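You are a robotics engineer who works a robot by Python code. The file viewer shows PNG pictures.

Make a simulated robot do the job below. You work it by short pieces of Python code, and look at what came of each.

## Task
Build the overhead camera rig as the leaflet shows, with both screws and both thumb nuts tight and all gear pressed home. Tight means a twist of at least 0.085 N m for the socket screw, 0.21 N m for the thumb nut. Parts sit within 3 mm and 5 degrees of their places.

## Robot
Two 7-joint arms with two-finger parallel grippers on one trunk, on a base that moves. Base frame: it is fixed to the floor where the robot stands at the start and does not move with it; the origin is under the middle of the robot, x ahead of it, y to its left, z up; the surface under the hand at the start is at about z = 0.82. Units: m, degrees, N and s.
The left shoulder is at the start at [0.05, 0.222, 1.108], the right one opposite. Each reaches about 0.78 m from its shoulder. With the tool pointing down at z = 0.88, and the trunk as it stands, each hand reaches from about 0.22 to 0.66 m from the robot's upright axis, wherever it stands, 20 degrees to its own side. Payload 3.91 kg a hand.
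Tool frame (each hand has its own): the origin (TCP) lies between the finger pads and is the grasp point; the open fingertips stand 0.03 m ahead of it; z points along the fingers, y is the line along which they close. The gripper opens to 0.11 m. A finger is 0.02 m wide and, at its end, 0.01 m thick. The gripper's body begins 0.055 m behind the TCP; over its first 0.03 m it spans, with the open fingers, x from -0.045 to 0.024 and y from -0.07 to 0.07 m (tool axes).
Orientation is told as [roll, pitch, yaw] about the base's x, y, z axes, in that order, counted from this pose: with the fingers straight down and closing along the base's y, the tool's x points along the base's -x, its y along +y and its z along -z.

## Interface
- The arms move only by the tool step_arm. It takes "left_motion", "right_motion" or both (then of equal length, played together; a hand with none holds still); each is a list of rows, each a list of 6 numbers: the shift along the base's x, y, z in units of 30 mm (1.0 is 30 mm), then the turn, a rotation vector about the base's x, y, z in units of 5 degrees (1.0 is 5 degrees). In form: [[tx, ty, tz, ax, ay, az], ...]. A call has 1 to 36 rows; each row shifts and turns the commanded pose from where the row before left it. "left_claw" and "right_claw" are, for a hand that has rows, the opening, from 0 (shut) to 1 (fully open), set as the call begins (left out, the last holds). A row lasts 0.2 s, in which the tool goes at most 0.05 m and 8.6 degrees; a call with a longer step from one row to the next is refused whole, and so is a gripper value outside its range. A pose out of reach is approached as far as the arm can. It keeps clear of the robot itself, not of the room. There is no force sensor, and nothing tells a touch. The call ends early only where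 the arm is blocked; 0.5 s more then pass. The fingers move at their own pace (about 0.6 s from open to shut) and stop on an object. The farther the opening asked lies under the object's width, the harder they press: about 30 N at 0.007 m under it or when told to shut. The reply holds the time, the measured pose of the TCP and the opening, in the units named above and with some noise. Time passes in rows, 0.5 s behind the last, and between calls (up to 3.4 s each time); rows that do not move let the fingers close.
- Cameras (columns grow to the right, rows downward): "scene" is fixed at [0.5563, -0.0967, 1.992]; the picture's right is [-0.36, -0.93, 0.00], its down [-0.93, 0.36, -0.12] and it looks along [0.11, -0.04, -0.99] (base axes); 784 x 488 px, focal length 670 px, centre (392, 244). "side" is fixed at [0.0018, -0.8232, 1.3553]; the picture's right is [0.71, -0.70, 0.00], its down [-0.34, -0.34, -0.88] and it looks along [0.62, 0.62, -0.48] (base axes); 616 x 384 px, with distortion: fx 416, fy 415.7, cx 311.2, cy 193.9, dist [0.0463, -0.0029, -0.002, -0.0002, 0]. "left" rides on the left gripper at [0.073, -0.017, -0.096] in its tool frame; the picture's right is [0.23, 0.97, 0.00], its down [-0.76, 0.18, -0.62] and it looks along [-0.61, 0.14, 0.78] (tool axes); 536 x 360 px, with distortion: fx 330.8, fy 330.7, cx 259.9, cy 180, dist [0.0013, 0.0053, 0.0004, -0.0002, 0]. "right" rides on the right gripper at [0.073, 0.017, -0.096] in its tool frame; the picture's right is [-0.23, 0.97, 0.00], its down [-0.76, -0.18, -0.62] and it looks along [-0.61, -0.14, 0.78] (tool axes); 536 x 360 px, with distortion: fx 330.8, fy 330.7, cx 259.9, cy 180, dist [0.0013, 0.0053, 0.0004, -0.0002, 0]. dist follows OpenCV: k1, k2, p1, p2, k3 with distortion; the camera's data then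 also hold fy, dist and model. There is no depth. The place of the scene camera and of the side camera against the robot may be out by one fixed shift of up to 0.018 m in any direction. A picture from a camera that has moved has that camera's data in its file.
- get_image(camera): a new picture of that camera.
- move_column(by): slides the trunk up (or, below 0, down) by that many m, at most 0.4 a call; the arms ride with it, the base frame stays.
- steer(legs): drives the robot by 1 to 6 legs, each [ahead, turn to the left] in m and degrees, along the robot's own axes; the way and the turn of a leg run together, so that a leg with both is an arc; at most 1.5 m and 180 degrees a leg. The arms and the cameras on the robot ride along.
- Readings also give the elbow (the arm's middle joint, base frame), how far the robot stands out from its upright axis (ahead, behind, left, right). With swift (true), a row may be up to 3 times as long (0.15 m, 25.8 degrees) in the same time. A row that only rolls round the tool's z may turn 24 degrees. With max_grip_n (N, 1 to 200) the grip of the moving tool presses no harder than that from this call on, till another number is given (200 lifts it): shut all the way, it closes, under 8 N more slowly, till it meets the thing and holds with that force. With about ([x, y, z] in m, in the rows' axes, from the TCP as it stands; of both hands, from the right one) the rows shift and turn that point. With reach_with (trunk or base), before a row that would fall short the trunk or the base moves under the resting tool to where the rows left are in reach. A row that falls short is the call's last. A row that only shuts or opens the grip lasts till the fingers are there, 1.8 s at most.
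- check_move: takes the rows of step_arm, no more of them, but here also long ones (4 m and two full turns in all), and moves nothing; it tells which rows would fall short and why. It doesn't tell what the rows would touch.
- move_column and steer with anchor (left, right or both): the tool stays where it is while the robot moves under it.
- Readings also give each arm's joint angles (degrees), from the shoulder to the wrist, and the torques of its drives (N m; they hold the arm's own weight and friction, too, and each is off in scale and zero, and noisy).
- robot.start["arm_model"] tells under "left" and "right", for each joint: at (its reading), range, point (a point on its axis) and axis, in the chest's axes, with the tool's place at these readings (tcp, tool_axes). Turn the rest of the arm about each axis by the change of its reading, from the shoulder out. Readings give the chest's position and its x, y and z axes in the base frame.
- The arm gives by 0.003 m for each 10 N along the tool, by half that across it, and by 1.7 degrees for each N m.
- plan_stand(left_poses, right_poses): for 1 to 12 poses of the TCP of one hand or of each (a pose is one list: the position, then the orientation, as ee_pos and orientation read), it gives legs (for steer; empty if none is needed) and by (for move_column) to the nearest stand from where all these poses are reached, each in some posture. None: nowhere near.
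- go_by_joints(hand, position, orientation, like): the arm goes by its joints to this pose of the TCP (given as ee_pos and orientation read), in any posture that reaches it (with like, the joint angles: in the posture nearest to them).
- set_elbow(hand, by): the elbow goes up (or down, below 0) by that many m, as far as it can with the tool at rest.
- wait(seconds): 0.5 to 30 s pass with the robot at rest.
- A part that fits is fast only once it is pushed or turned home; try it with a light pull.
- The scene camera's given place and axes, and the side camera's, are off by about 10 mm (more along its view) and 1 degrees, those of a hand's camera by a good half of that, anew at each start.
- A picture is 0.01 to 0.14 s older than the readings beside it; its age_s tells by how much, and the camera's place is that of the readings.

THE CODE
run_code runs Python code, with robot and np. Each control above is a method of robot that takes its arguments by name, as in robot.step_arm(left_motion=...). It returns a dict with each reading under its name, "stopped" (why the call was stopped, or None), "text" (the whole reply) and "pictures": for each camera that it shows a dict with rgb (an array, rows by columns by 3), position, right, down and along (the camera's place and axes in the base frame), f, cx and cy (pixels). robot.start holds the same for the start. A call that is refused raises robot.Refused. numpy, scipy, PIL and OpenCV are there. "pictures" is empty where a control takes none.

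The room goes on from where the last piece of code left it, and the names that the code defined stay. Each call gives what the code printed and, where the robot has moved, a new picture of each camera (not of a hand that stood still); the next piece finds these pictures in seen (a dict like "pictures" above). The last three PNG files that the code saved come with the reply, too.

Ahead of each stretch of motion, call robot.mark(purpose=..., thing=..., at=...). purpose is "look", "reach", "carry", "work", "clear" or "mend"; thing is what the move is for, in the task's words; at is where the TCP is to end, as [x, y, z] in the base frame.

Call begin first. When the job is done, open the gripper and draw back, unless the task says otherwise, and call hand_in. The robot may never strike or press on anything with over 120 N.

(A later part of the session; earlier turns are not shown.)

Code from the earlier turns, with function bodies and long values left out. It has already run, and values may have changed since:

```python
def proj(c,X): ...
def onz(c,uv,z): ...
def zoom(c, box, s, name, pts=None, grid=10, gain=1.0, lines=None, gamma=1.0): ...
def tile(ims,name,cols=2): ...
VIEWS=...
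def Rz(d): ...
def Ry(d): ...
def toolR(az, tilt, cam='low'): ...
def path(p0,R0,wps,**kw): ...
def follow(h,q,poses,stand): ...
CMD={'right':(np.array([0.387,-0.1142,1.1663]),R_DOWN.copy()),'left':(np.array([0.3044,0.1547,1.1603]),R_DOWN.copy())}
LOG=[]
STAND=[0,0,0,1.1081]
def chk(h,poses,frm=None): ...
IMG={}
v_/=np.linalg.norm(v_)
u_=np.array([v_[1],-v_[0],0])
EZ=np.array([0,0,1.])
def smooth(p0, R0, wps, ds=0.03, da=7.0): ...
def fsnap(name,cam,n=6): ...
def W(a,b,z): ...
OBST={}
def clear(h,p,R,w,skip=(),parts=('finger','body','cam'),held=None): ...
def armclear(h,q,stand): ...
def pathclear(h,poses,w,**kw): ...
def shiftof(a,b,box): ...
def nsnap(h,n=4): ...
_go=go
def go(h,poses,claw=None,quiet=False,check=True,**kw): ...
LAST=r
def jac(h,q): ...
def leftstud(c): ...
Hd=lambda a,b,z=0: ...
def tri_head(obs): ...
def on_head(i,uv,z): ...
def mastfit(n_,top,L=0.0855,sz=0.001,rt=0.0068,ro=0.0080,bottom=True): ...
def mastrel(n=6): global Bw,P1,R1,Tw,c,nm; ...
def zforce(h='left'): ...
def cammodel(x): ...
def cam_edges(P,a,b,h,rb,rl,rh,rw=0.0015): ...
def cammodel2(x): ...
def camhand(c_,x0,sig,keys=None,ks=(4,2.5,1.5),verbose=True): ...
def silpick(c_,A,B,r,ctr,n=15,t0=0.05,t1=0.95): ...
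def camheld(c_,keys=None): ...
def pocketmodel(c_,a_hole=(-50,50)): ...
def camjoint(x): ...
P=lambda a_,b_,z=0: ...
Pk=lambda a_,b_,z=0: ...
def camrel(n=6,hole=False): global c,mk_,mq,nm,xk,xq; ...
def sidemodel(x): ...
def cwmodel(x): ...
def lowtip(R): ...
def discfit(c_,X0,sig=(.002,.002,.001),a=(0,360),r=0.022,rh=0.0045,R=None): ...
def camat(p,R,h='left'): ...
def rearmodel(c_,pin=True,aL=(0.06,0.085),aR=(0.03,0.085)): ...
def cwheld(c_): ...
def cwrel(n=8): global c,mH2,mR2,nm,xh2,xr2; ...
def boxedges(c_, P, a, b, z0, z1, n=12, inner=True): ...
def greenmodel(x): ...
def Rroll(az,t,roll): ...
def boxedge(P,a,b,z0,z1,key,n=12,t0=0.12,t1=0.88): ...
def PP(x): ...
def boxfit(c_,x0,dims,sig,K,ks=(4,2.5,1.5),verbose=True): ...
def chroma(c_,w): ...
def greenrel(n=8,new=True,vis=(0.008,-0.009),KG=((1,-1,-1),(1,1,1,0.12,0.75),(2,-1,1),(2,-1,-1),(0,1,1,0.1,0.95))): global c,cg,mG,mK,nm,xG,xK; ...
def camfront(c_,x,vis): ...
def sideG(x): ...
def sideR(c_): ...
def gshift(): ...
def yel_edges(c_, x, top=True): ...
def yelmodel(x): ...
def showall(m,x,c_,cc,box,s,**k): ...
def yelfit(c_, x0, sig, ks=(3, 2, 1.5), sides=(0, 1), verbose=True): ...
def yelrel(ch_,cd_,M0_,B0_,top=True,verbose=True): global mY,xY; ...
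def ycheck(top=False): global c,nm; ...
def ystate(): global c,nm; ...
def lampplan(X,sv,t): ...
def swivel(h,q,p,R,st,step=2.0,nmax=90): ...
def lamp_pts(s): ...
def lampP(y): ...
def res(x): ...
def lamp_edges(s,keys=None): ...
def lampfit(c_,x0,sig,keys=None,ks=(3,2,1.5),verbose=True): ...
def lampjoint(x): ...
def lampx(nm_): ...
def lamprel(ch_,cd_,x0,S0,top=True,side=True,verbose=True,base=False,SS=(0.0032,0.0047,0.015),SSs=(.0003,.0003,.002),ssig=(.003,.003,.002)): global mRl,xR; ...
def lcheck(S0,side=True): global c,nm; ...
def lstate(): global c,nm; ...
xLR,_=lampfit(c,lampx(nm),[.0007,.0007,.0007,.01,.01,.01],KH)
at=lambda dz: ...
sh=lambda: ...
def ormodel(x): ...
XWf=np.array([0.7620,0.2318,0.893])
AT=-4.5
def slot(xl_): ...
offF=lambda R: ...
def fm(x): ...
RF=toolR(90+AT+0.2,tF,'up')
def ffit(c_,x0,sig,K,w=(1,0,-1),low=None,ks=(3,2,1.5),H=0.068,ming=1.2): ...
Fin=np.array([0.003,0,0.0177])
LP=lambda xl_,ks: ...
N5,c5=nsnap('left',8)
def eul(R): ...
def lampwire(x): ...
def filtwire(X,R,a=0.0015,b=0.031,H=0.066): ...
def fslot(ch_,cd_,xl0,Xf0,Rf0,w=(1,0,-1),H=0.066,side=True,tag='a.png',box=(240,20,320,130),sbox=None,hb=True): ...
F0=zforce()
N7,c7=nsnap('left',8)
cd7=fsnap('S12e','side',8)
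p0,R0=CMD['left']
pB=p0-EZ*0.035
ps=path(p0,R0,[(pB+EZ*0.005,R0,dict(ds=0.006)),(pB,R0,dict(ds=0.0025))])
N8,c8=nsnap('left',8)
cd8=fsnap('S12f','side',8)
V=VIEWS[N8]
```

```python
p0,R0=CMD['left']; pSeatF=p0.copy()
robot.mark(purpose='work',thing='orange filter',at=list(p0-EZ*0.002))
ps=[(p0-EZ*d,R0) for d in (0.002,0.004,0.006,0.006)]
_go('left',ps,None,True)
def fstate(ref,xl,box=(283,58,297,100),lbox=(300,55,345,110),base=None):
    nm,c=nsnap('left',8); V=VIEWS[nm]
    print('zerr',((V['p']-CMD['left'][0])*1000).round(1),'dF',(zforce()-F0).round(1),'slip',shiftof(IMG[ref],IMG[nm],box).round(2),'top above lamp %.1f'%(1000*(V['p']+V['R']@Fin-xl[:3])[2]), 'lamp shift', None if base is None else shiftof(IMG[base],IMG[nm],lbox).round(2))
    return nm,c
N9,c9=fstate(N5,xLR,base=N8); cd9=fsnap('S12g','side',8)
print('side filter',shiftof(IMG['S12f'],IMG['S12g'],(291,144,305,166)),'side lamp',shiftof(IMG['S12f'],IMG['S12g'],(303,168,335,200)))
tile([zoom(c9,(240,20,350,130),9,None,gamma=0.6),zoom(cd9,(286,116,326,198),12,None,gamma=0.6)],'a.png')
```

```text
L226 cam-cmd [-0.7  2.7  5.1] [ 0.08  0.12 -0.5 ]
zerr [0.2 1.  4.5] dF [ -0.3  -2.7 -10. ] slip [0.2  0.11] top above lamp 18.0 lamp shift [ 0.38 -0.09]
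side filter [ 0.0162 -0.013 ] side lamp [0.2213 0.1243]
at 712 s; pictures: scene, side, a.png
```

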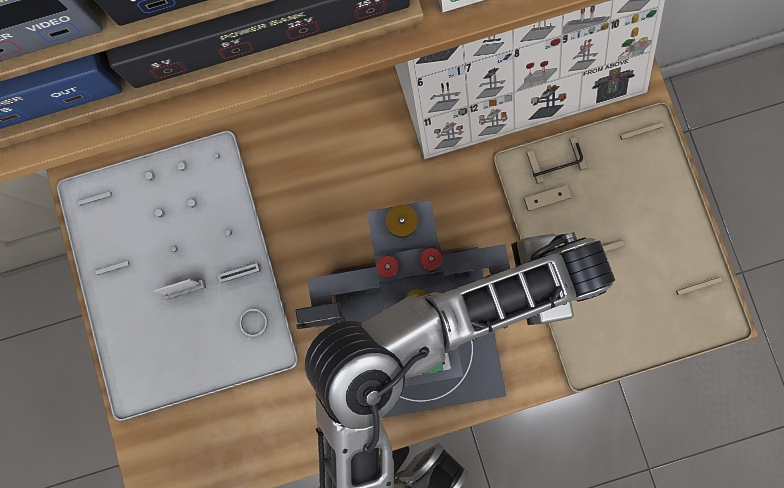

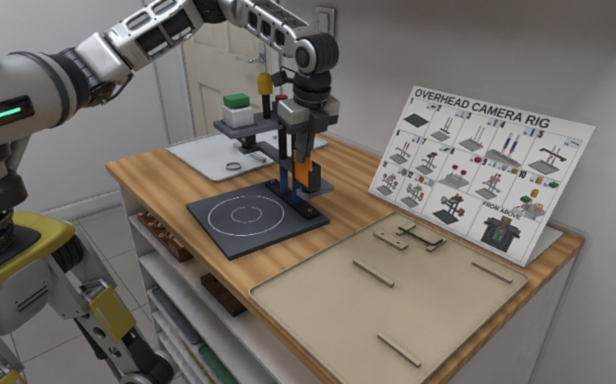

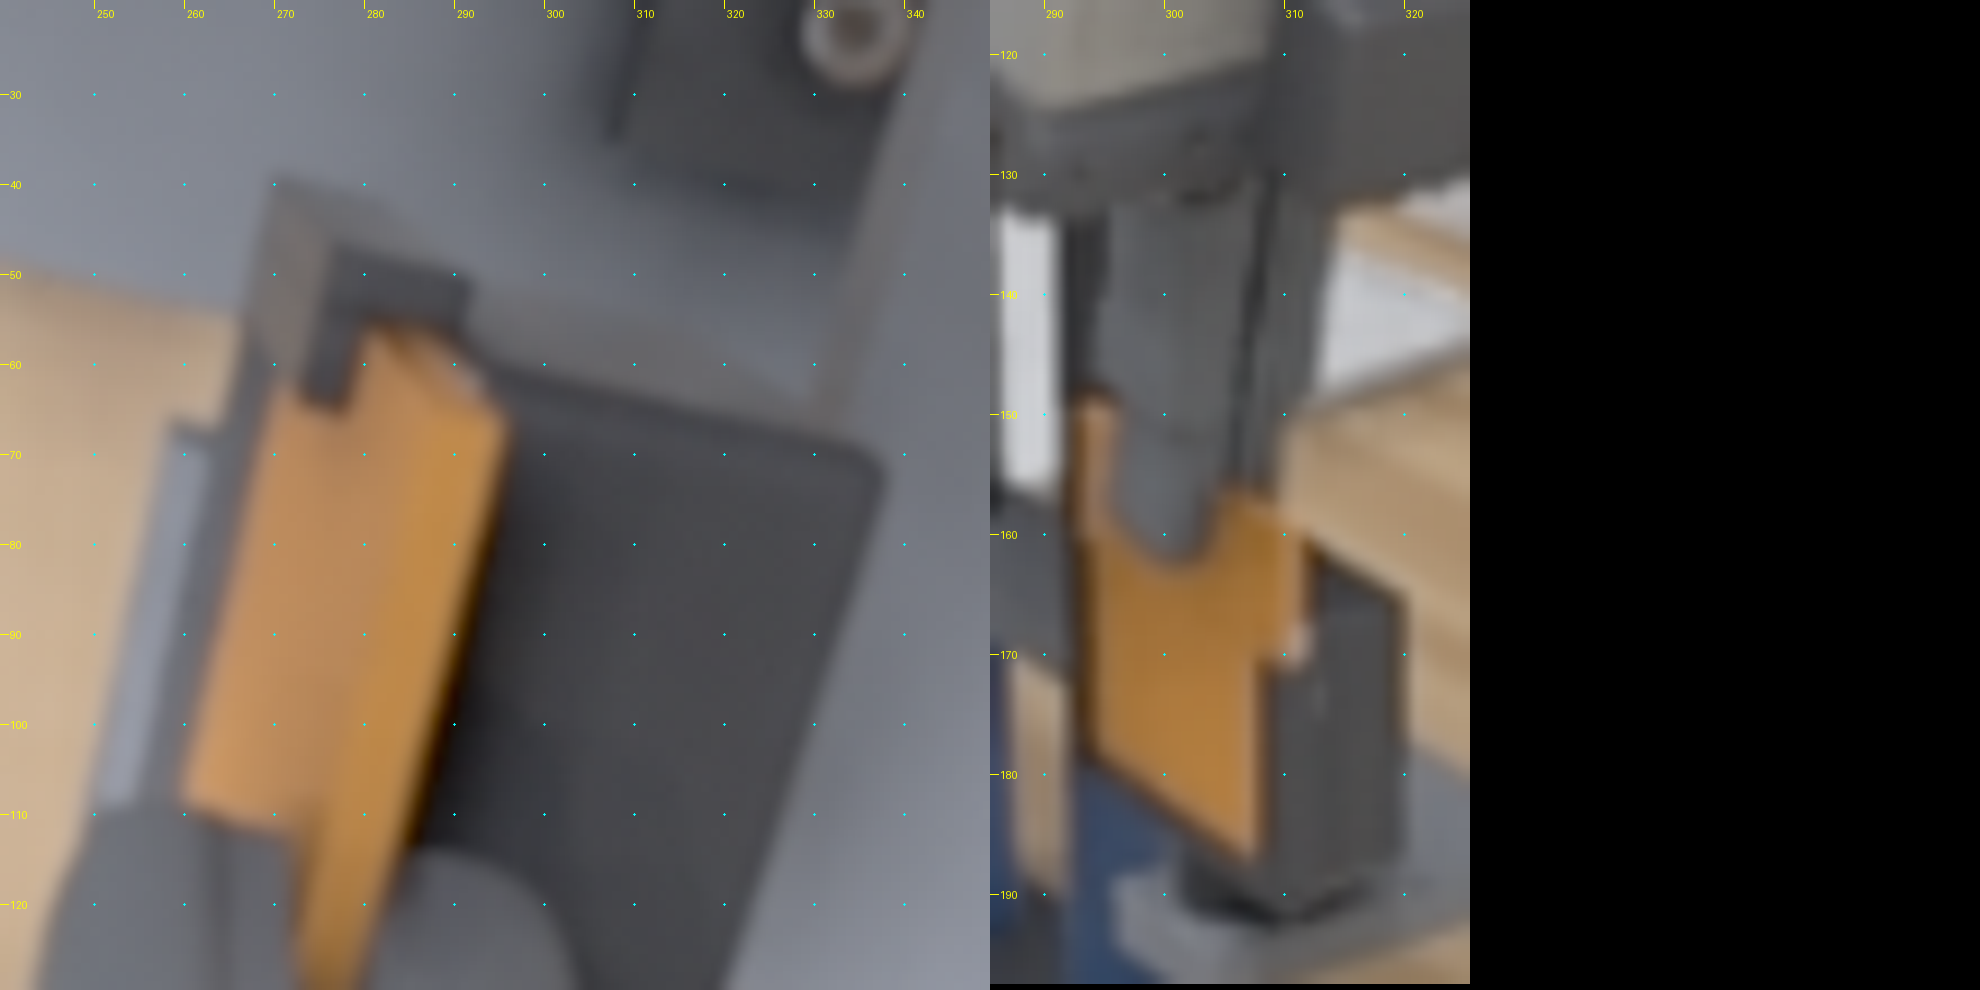

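```python
p0,R0=CMD['left']
ps=[(pSeatF+EZ*d,R0) for d in (-0.002,0.0005,0.002,0.002)]
_go('left',ps,None,True)
N10,c10=fstate(N5,xLR,base=N8); cd10=fsnap('S12h','side',8)
print('side filter',shiftof(IMG['S12f'],IMG['S12h'],(291,144,305,166)),'side lamp',shiftof(IMG['S12f'],IMG['S12h'],(303,168,335,200)))
tile([zoom(c10,(240,20,350,130),9,None,gamma=0.6),zoom(cd10,(286,116,326,198),12,None,gamma=0.6)],'a.png')
```

```text
L227 cam-cmd [-0.5  1.1 -0.8] [ 0.24  0.31 -0.47]
zerr [ 0.6  0.6 -0.7] dF [ 0.7 -1.8 -0.3] slip [ 0.25 -0.03] top above lamp 20.8 lamp shift [-0.72 -1.79]
side filter [-0.0051 -1.0804] side lamp [ 0.2525 -0.0999]
at 713 s; pictures: scene, side, a.png
```

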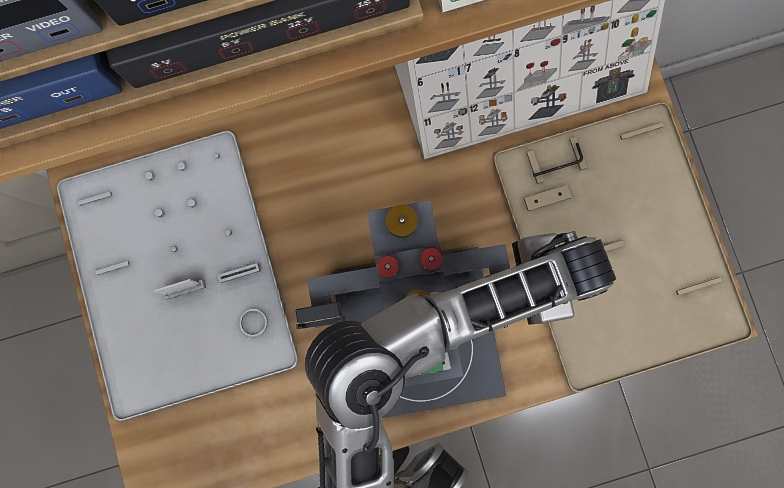

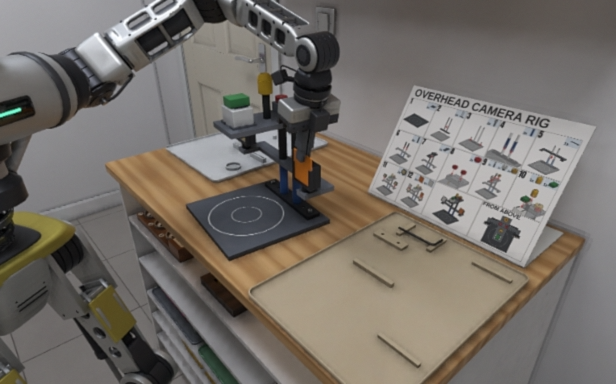

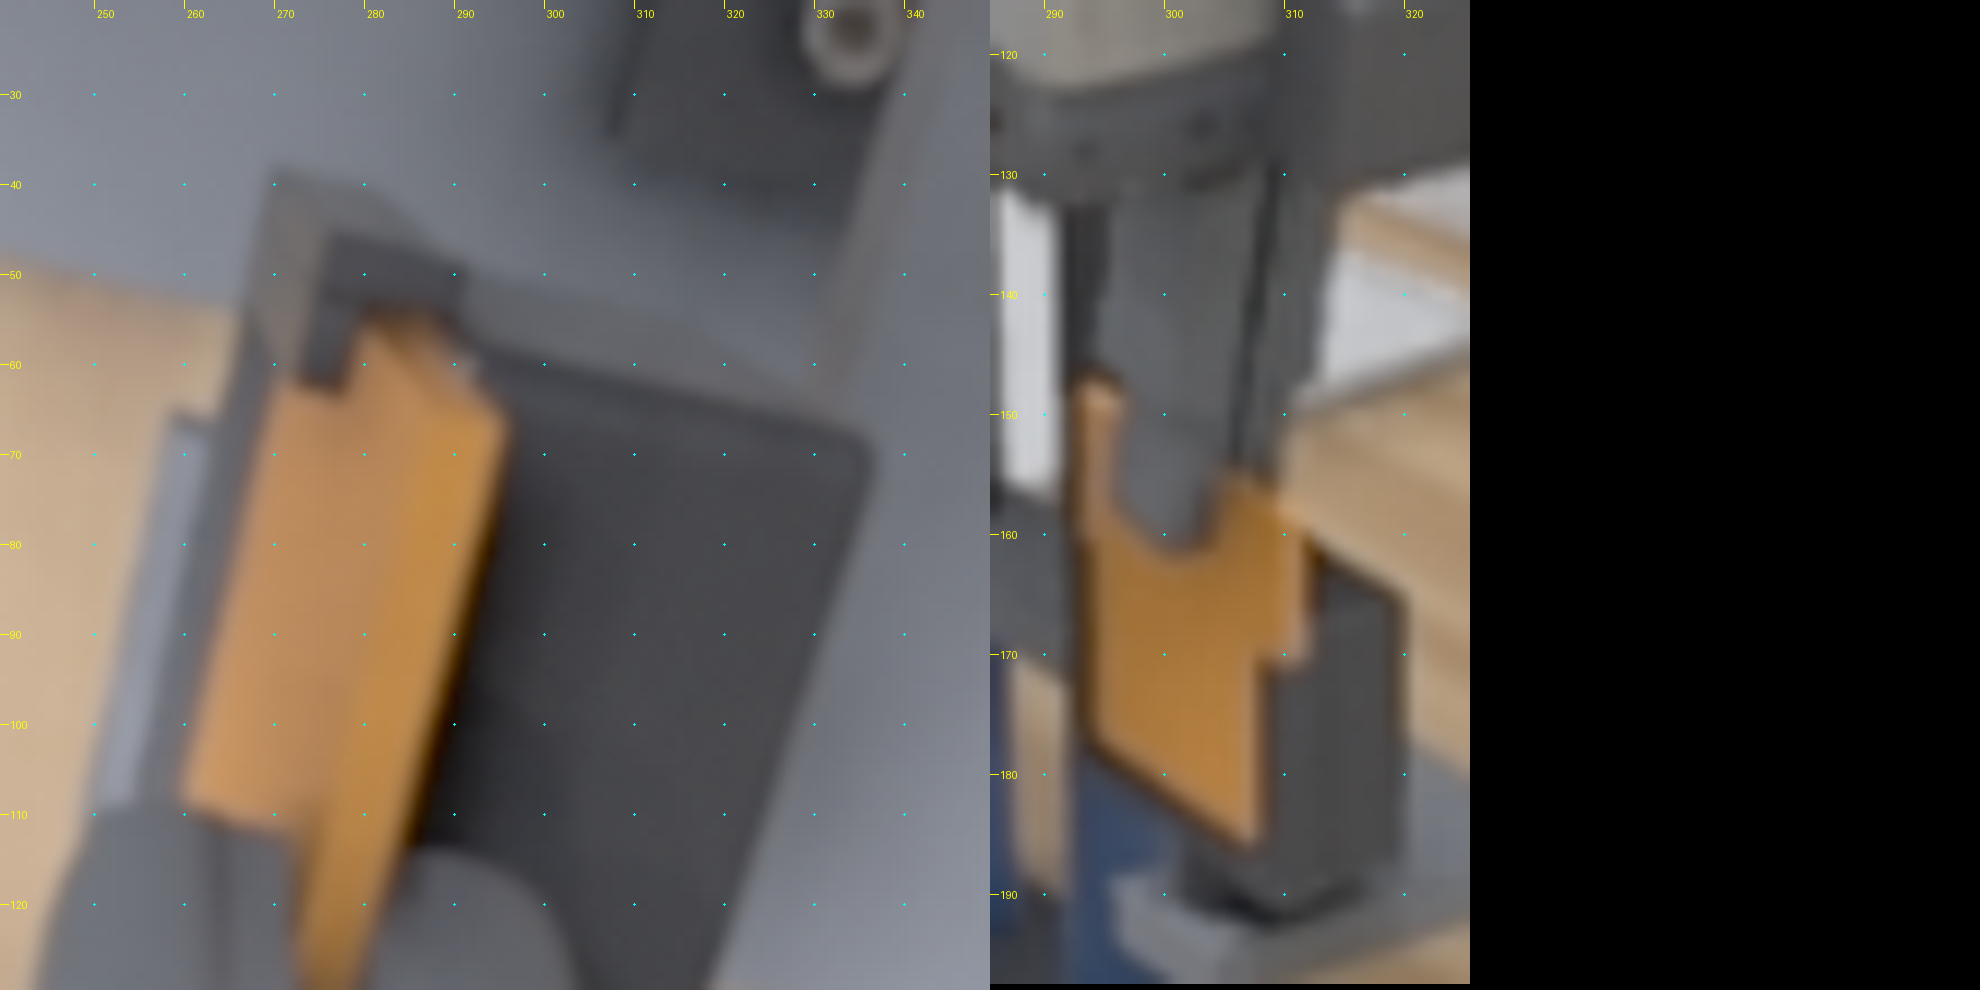

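```python
cs6=fsnap('SC12d','scene',10)
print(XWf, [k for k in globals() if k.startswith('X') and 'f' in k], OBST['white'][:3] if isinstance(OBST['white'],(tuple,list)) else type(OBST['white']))
RT=Rz(AT)
zoom(cs6,(145,250,275,310),12,'a.png',gamma=1.6,lines=[proj(cs6,l) for l in filtwire(XWf,RT)])
zoom(cs6,(145,250,275,310),12,'b.png',gamma=1.6)
for i,l in enumerate(LOG[-40:]):
    print(i,l[0],l[1][0].round(4),(l[1][1][:,2]).round(3), l[2].get('left_opening',None))
print(LAST.keys())
```

```text
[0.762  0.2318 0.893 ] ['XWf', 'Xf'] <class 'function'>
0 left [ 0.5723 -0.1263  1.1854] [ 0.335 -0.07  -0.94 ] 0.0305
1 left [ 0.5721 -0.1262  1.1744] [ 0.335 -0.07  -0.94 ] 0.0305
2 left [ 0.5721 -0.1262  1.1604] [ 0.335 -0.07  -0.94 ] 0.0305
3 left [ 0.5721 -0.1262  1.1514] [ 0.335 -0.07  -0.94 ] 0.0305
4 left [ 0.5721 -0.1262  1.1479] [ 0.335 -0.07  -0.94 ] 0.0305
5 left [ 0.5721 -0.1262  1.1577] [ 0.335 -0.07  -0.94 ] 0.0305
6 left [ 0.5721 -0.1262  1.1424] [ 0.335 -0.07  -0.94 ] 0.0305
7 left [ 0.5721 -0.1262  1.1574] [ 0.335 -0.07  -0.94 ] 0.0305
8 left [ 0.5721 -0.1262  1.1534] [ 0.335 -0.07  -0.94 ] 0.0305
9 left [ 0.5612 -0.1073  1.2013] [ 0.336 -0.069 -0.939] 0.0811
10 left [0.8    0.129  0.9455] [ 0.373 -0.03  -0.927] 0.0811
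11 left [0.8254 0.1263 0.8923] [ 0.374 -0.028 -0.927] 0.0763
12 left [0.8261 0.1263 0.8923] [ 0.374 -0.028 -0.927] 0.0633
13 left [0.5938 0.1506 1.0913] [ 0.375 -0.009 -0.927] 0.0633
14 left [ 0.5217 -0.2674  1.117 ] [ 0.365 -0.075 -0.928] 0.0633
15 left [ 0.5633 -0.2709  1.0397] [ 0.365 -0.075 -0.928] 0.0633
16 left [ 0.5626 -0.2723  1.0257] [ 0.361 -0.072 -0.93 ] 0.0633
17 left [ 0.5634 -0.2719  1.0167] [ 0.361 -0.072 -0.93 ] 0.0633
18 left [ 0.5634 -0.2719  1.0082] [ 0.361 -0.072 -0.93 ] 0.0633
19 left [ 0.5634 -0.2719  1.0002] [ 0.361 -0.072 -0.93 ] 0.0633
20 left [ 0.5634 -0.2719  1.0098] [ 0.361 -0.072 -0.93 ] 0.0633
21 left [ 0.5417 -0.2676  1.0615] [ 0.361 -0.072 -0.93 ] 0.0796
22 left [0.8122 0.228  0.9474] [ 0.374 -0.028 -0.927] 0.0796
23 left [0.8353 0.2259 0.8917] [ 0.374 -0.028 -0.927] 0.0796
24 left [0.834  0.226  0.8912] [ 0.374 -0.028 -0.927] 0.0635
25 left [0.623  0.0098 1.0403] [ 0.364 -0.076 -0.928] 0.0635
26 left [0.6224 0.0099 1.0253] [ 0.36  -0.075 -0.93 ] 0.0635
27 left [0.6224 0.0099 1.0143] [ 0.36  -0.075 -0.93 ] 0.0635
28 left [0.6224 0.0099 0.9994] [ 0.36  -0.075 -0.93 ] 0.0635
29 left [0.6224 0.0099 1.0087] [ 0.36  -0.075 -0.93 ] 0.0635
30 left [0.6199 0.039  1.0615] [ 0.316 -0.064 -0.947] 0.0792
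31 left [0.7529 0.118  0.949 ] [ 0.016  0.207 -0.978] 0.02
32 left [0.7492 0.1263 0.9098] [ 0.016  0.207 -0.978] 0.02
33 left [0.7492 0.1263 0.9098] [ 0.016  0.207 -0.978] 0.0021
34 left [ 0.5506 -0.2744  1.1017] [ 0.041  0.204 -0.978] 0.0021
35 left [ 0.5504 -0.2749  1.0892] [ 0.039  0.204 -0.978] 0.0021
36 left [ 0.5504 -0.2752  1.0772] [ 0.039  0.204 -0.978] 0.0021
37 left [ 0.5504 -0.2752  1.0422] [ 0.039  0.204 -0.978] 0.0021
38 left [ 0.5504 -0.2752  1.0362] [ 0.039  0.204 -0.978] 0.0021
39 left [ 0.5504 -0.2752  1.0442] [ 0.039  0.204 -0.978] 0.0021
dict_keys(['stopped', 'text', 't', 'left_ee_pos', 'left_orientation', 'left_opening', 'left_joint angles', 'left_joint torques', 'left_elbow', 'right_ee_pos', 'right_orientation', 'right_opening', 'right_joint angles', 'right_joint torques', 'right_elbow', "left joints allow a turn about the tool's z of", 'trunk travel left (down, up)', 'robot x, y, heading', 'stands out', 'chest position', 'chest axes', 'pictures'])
at 713 s; pictures: a.png, b.png
```

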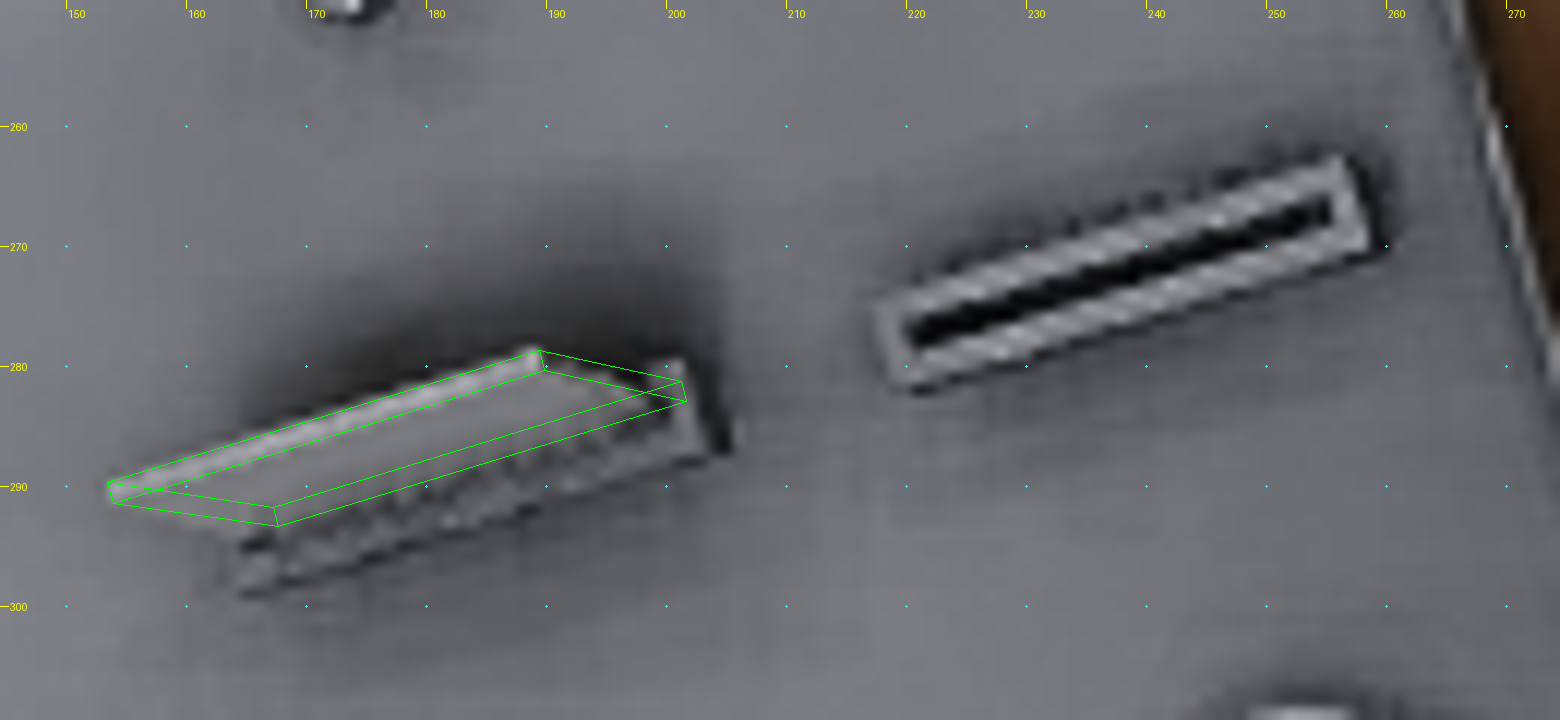

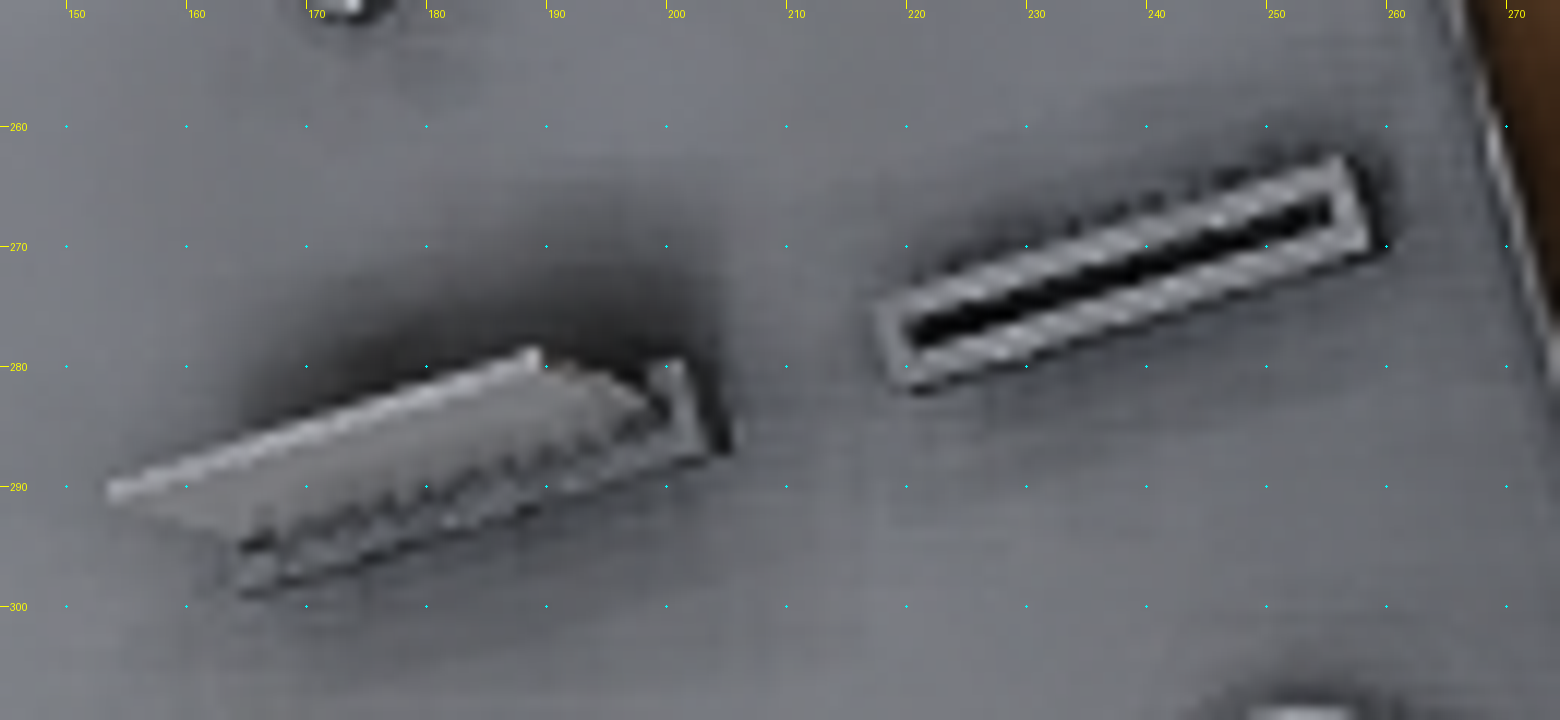

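```python
zh=0.8365
Oc=[onz(cs6,p,zh) for p in [(217.3,275.3),(256.3,262.4),(258.6,269.8),(219.6,282.0)]]
print(np.array(Oc).round(4), np.mean(Oc,0).round(4))
Wc=[onz(cs6,p,zh) for p in [(201.2,279.5),(203.4,287.1),(164.2,298.8)]]
print(np.array(Wc).round(4)); d=np.mean([Wc[0]-Oc[1],Wc[1]-Oc[2],Wc[2]-Oc[3]],0); print(d, [ (a-b).round(4) for a,b in zip(Wc,Oc[1:])])
pGo=LOG[-40+33][1][0]; RGo=LOG[-40+33][1][1]
print('orange top at grasp',pGo+RGo@Fin)
pGw=pGo+d*[1,1,0]+RGo@(Fin-offF(RGo)@RGo*-1*-1)*0 
print(pGw, RGo.T@offF(RGo), offF(RGo))
print('tcp for top',(pGo+RGo@Fin+d*[1,1,0])+offF(RGo))
```

```text
[[0.7589 0.1687 0.8365]
 [0.7549 0.0974 0.8365]
 [0.7412 0.0982 0.8365]
 [0.7464 0.1689 0.8365]] [0.7504 0.1333 0.8365]
[[0.7625 0.1974 0.8365]
 [0.7485 0.1982 0.8365]
 [0.7547 0.2688 0.8365]]
[0.0077 0.1    0.    ] [array([0.0076, 0.1   , 0.    ]), array([0.0073, 0.1001, 0.    ]), array([0.0082, 0.0999, 0.    ])]
orange top at grasp [0.7497 0.1329 0.8931]
[0.7569 0.2263 0.9098] [-0.0026 -0.     -0.0178] [-0.0005 -0.0062  0.0168]
tcp for top [0.7569 0.2267 0.91  ]
at 713 s; pictures: none, as the robot has not moved
```

```python
pGw=np.array([0.7569,0.2263,0.9098]); pHw=pGw-RF[:,2]*0.040
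p0,R0=CMD['left']; pRel=pSeatF-EZ*0.001
Rm=toolR(81,12,'up')
wps=[(pRel+EZ*0.04,R0),(W(-0.085,-0.125,0.325),R0),(W(-0.105,-0.05,0.352),Rm),(W(-0.095,0.05,0.352),Rm),(W(-0.02,0.22,0.29),toolR(84,12,'up')),(pHw-RF[:,2]*0.035,RF),(pHw,RF)]
psW=smooth(pRel,R0,wps,ds=0.04)
print(len(psW))
wf=OBST.pop('white')
print([ (i,clear('left',p,R,0.02)) for i,(p,R) in enumerate(psW)])
```

```text
19
[(0, (0.0433, 'finger', 'lampR')), (1, (0.083, 'finger', 'lampR')), (2, (0.0867, 'finger', 'camera')), (3, (0.069, 'finger', 'beaconOn')), (4, (0.0344, 'finger', 'beaconOn')), (5, (0.0152, 'finger', 'beaconOn')), (6, (0.0127, 'finger', 'beaconOn')), (7, (0.0375, 'finger', 'beaconOn')), (8, (0.0662, 'body', 'beaconOn')), (9, (0.077, 'body', 'beaconOn')), (10, (0.0976, 'body', 'beaconOn')), (11, (0.0978, 'finger', 'lampL')), (12, (0.0911, 'finger', 'lampL')), (13, (0.0716, 'body', 'shelf')), (14, (0.059, 'body', 'shelf')), (15, (0.0641, 'body', 'shelf')), (16, (0.0851, 'body', 'shelf')), (17, (0.1138, 'body', 'shelf')), (18, (0.0925, 'finger', 'trayL'))]
at 713 s; pictures: none, as the robot has not moved
```

```python
wps=[(pRel+EZ*0.04,R0),(W(-0.095,-0.125,0.325),R0),(W(-0.13,-0.05,0.36),Rm),(W(-0.125,0.05,0.36),Rm),(W(-0.03,0.22,0.29),toolR(84,12,'up')),(pHw-RF[:,2]*0.035,RF),(pHw,RF)]
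psW=smooth(pRel,R0,wps,ds=0.04)
print(len(psW),pathclear('left',psW,0.02), chk('left',psW))
```

```text
20 ((0.038, 'finger', 'beaconOn'), 6) True
at 713 s; pictures: scene, side
```

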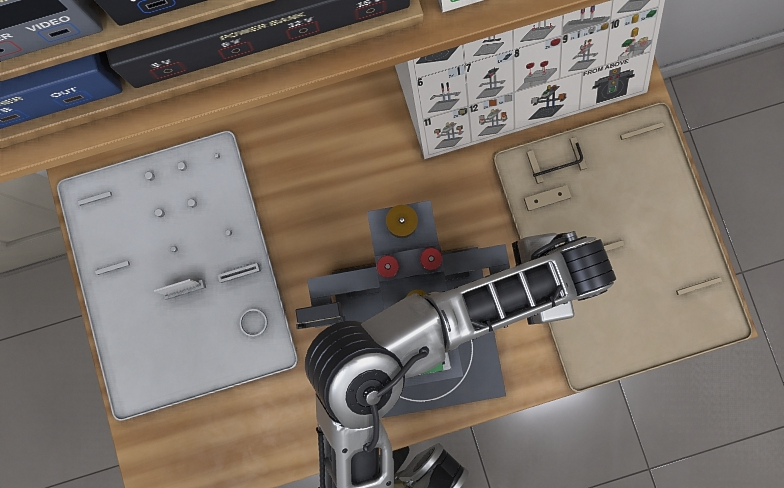

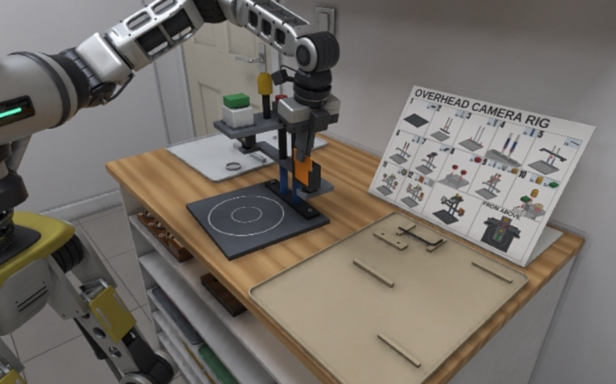

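```python
Q,E=follow('left',np.array(LAST['left_joint angles']),psW,STAND); print(E.max(), min(armclear('left',q,STAND) for q in Q))
p0,R0=CMD['left']
robot.mark(purpose='work',thing='orange filter',at=list(pSeatF))
ps=[(pSeatF-EZ*d,R0) for d in (0.001,0.004,0.0075,0.0075,0.003,0.001)]
_go('left',ps,None,True)
N11,c11=fstate(N5,xLR,base=N8)
robot.mark(purpose='clear',thing='orange filter',at=list(pRel+EZ*0.04))
go('left',[(pRel,R0)],claw=0.18,check=False)
N12,c12=nsnap('left',6); cd12=fsnap('S12i','side',8)
tile([zoom(c12,(220,20,360,150),7,None,gamma=0.6),zoom(cd12,(282,116,326,198),11,None,gamma=0.6)],'a.png')
```

```text
0.00017605238932173007 (0.0761, 'fore', 'shelf')
L228 cam-cmd [-0.5  0.2  1.4] [ 0.2   0.26 -0.48]
zerr [0.3 0.4 0.5] dF [0.7 0.3 0.4] slip [0.19 0.15] top above lamp 19.0 lamp shift [ 0.78 -1.6 ]
t=715.3 left cmd [ 0.5504 -0.2752  1.0412] meas-cmd [-0.2  0.4  0.3] [ 0.23  0.15 -0.56] fk-cmd [1.5 0.7 0.2] [ 0.16  0.32 -0.46] open 0.0198
   q [-50.1 139.6  39.   85.7 120.7 -84.7  -9.6] tau [11.74, 2.98, 4.81, -3.86, -0.13, -0.2, -0.03] chest z 1.1636 stopped: None
L229 cam-cmd [-0.5  0.4  1.4] [ 0.22  0.28 -0.48]
at 715 s; pictures: scene, left, side, a.png
```

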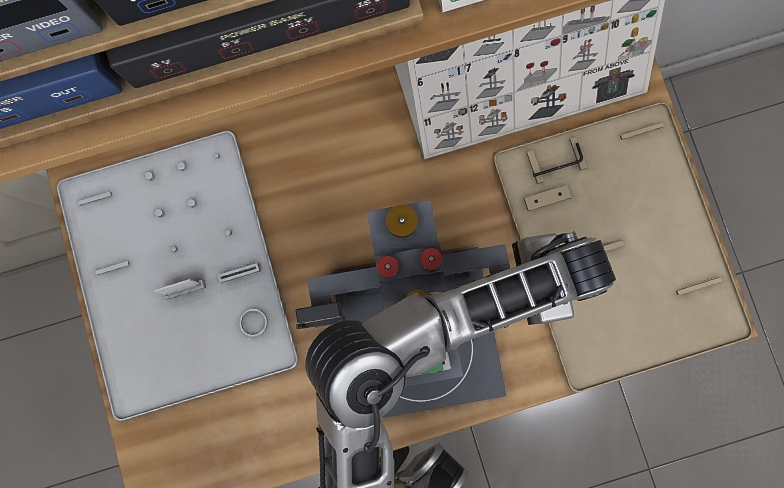

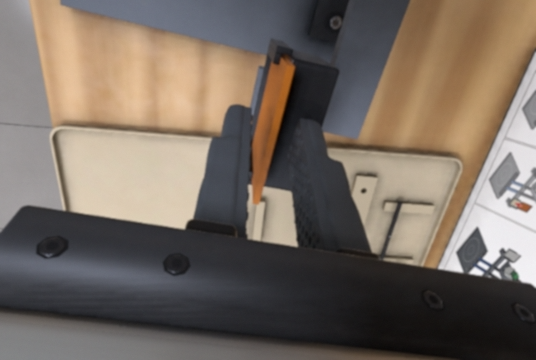

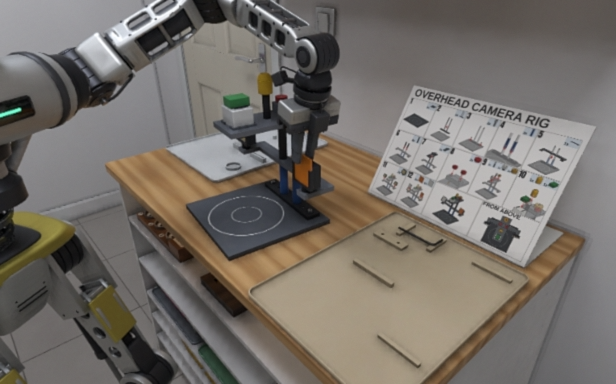

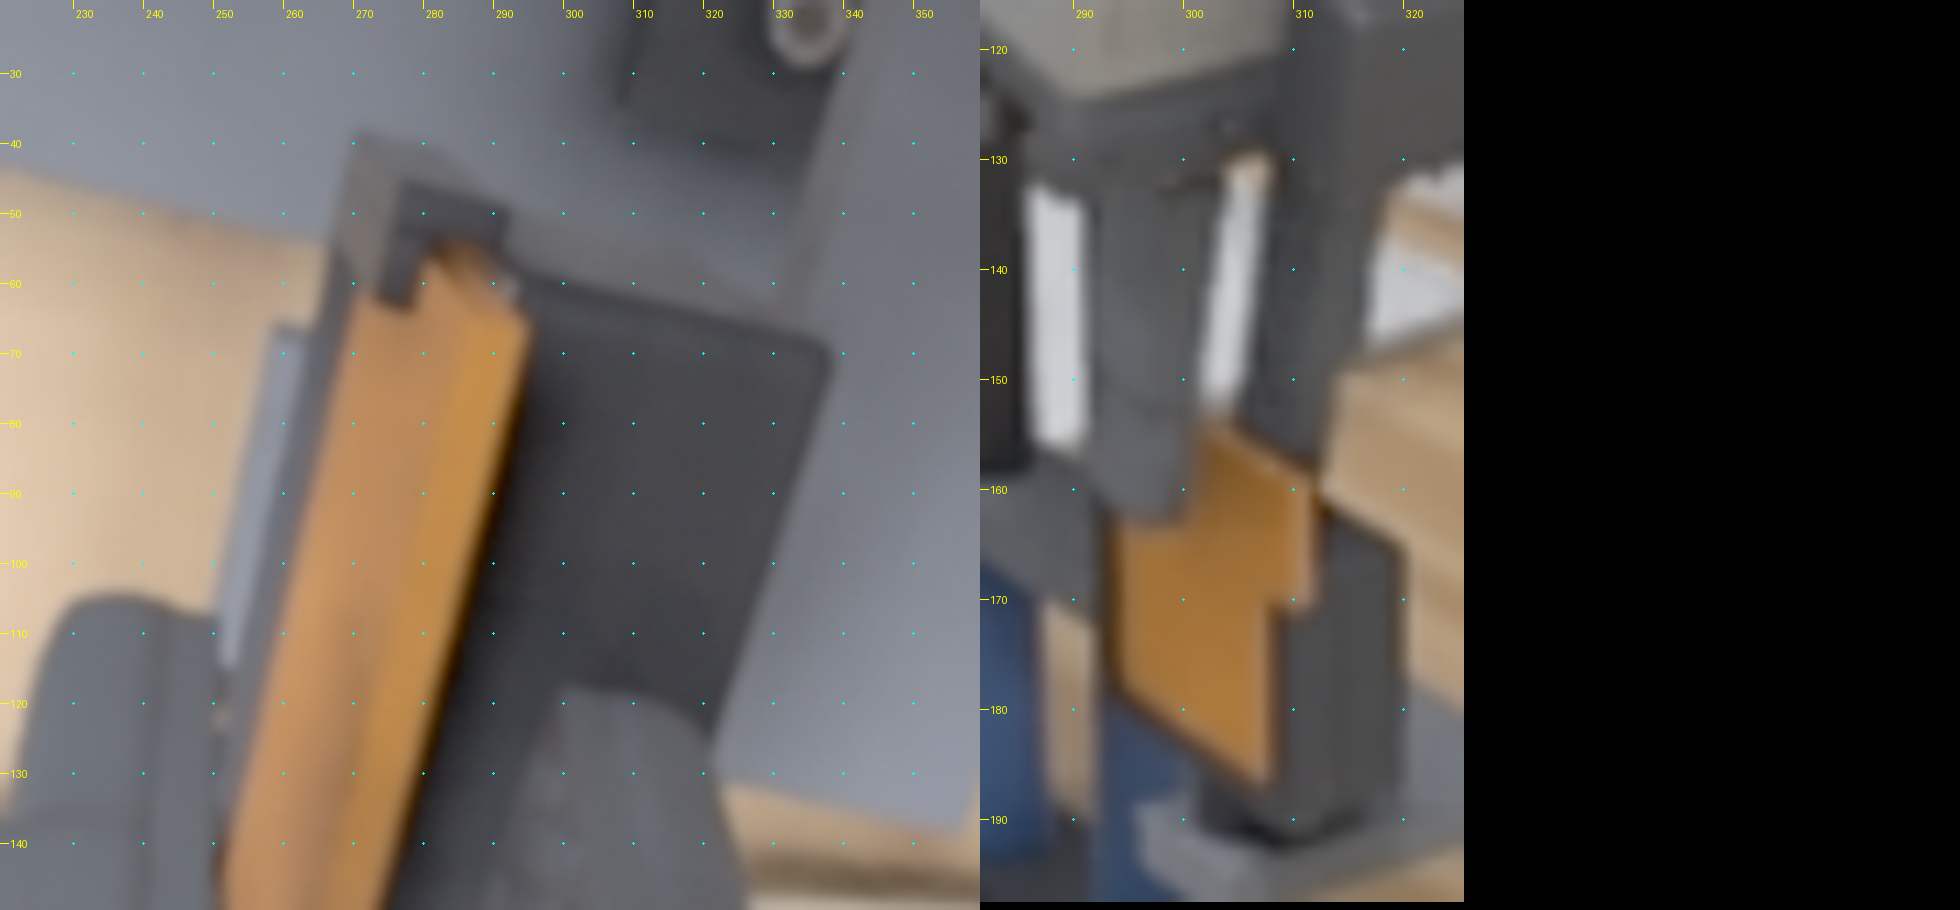

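```python
go('left',psW[:1],check=False,quiet=True) if False else None
robot.mark(purpose='reach',thing='white filter',at=list(pGw))
go('left',psW+[psW[-1]])
N13,c13=nsnap('left',8); V=VIEWS[N13]
Rlean=Rz(AT)@Ry(4)
zoom(c13,(200,0,360,180),6,'a.png',gamma=1.0,lines=[proj(c13,l) for l in filtwire(XWf,Rlean)])
zoom(c13,(200,0,360,180),6,'b.png',gamma=1.3)
```

```text
t=719.9 left cmd [0.7563 0.218  0.9489] meas-cmd [ 1.7 -0.5  0.4] [ 0.21  0.18 -0.26] fk-cmd [1.5 1.4 0. ] [ 0.16  0.22 -0.2 ] open 0.0198
   q [ 50.7 117.  -83.5  77.  102.6 -70.7 -69.5] tau [-0.87, 9.11, 5.13, -2.9, -0.4, -0.13, 0.03] chest z 1.1649 stopped: None
L230 cam-cmd [-0.   1.8  0.1] [ 0.18  0.25 -0.19]
at 720 s; pictures: scene, left, side, a.png, b.png
```

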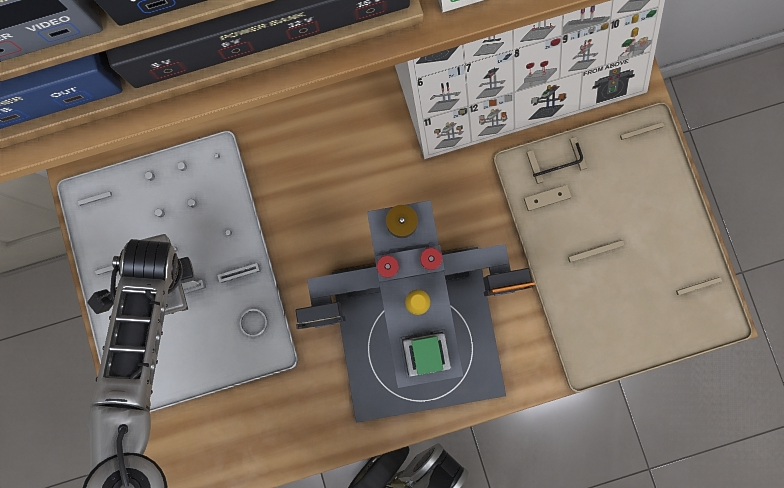

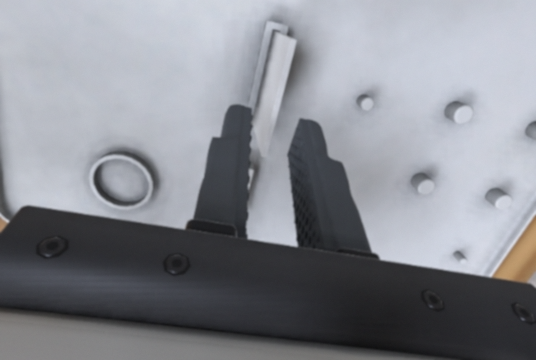

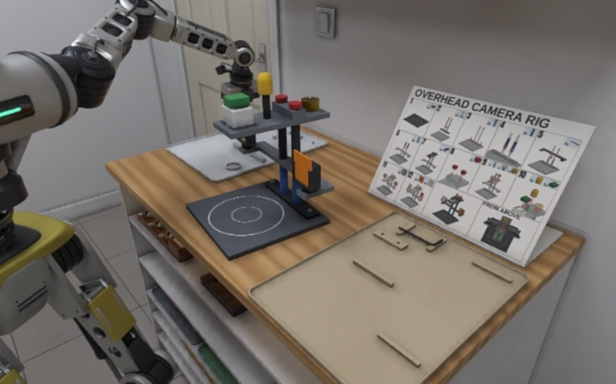

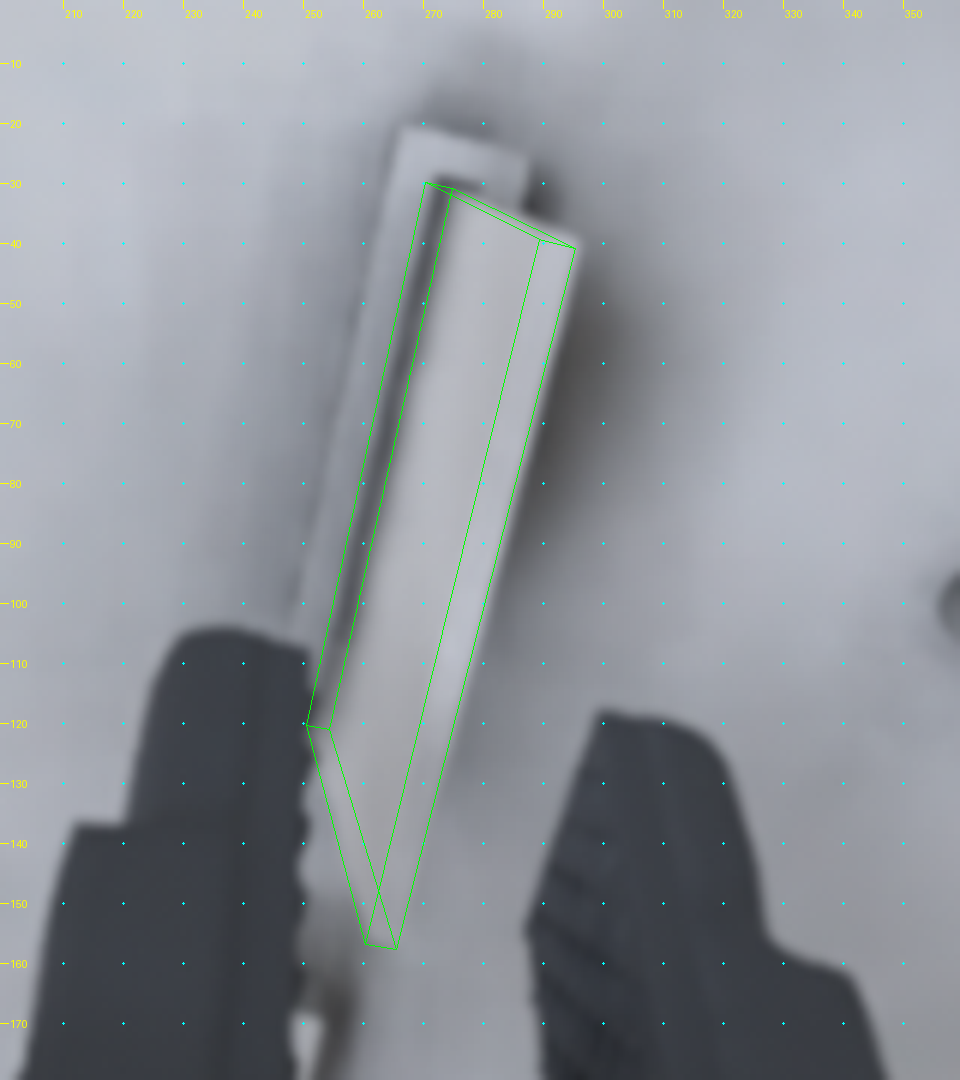

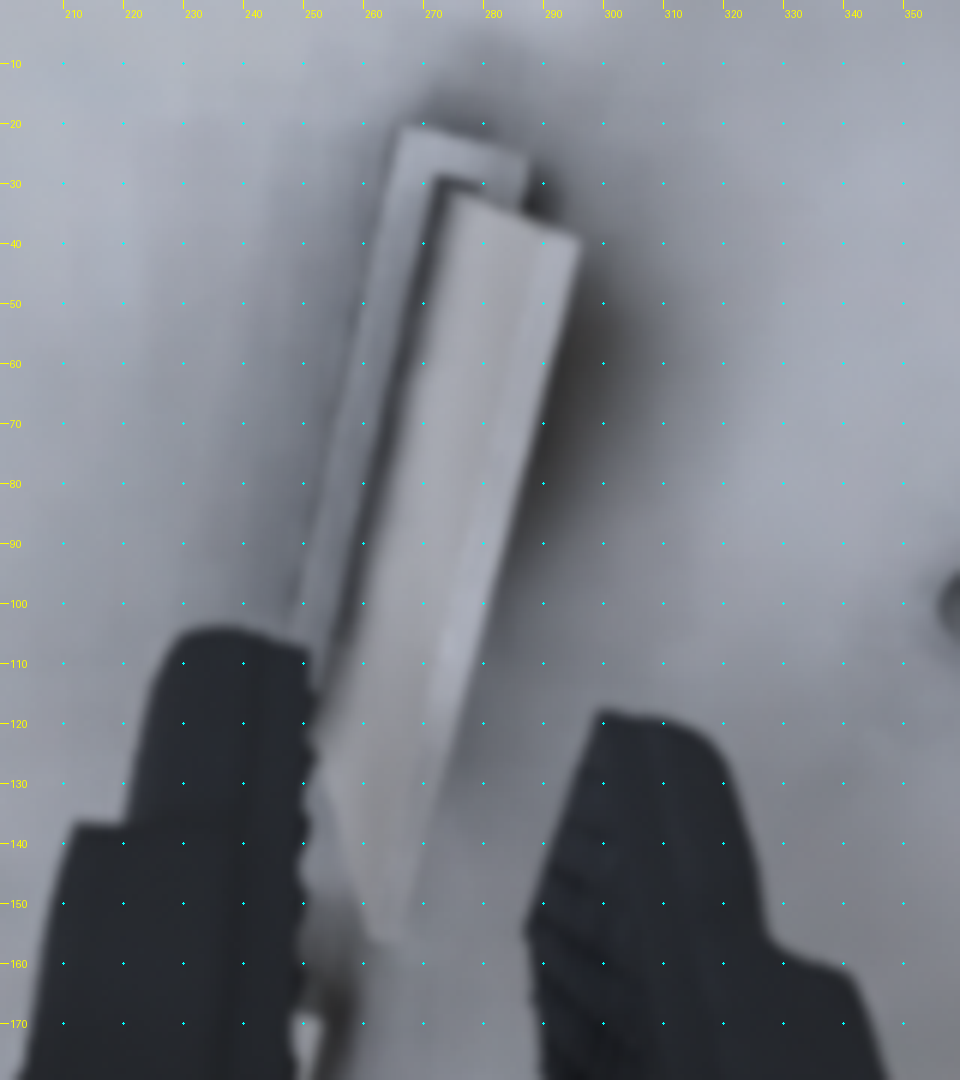

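```python
a=onz(c13,(266,20.3),0.8365); b=onz(c13,(287.8,25.6),0.8365); vT=Rz(AT)[:,1]; uT=Rz(AT)[:,0]
mid=(a+b)/2-vT*0.036; print(a,b,mid, np.linalg.norm(a-b))
top=pGw+RF@Fin; print(top, (mid-top)@Rz(AT), 'cam-cmd',V['p']-CMD['left'][0])
```

```text
[0.7541 0.2685 0.8365] [0.768  0.2675 0.8365] [0.7582 0.2321 0.8365] 0.013955655946335405
[0.7574 0.2329 0.8931] [ 0.0009 -0.0008 -0.0566] cam-cmd [0.0011 0.0008 0.0002]
at 720 s; pictures: none, as the robot has not moved
```

```python
pGw2=pGw+np.array([-0.0001,-0.0009,0])
p0,R0=CMD['left']
ps=path(p0,R0,[(pGw2,RF)],ds=0.012)
go('left',ps+[ps[-1]],check=False)
N14,c14=nsnap('left',4)
zoom(c14,(200,0,360,200),5,'a.png',gamma=1.2)
```

```text
t=721.1 left cmd [0.7568 0.2254 0.9098] meas-cmd [ 1.  -0.1  0.4] [ 0.21  0.18 -0.26] fk-cmd [1.8 0.6 0.3] [ 0.18  0.26 -0.13] open 0.0198
   q [ 51.5 113.8 -90.3  74.7 103.8 -64.7 -70. ] tau [0.0, 7.93, 4.0, -3.01, -0.37, 0.03, -0.01] chest z 1.1649 stopped: None
L231 cam-cmd [0.3 1.3 0.2] [ 0.23  0.27 -0.1 ]
at 721 s; pictures: scene, left, side, a.png
```

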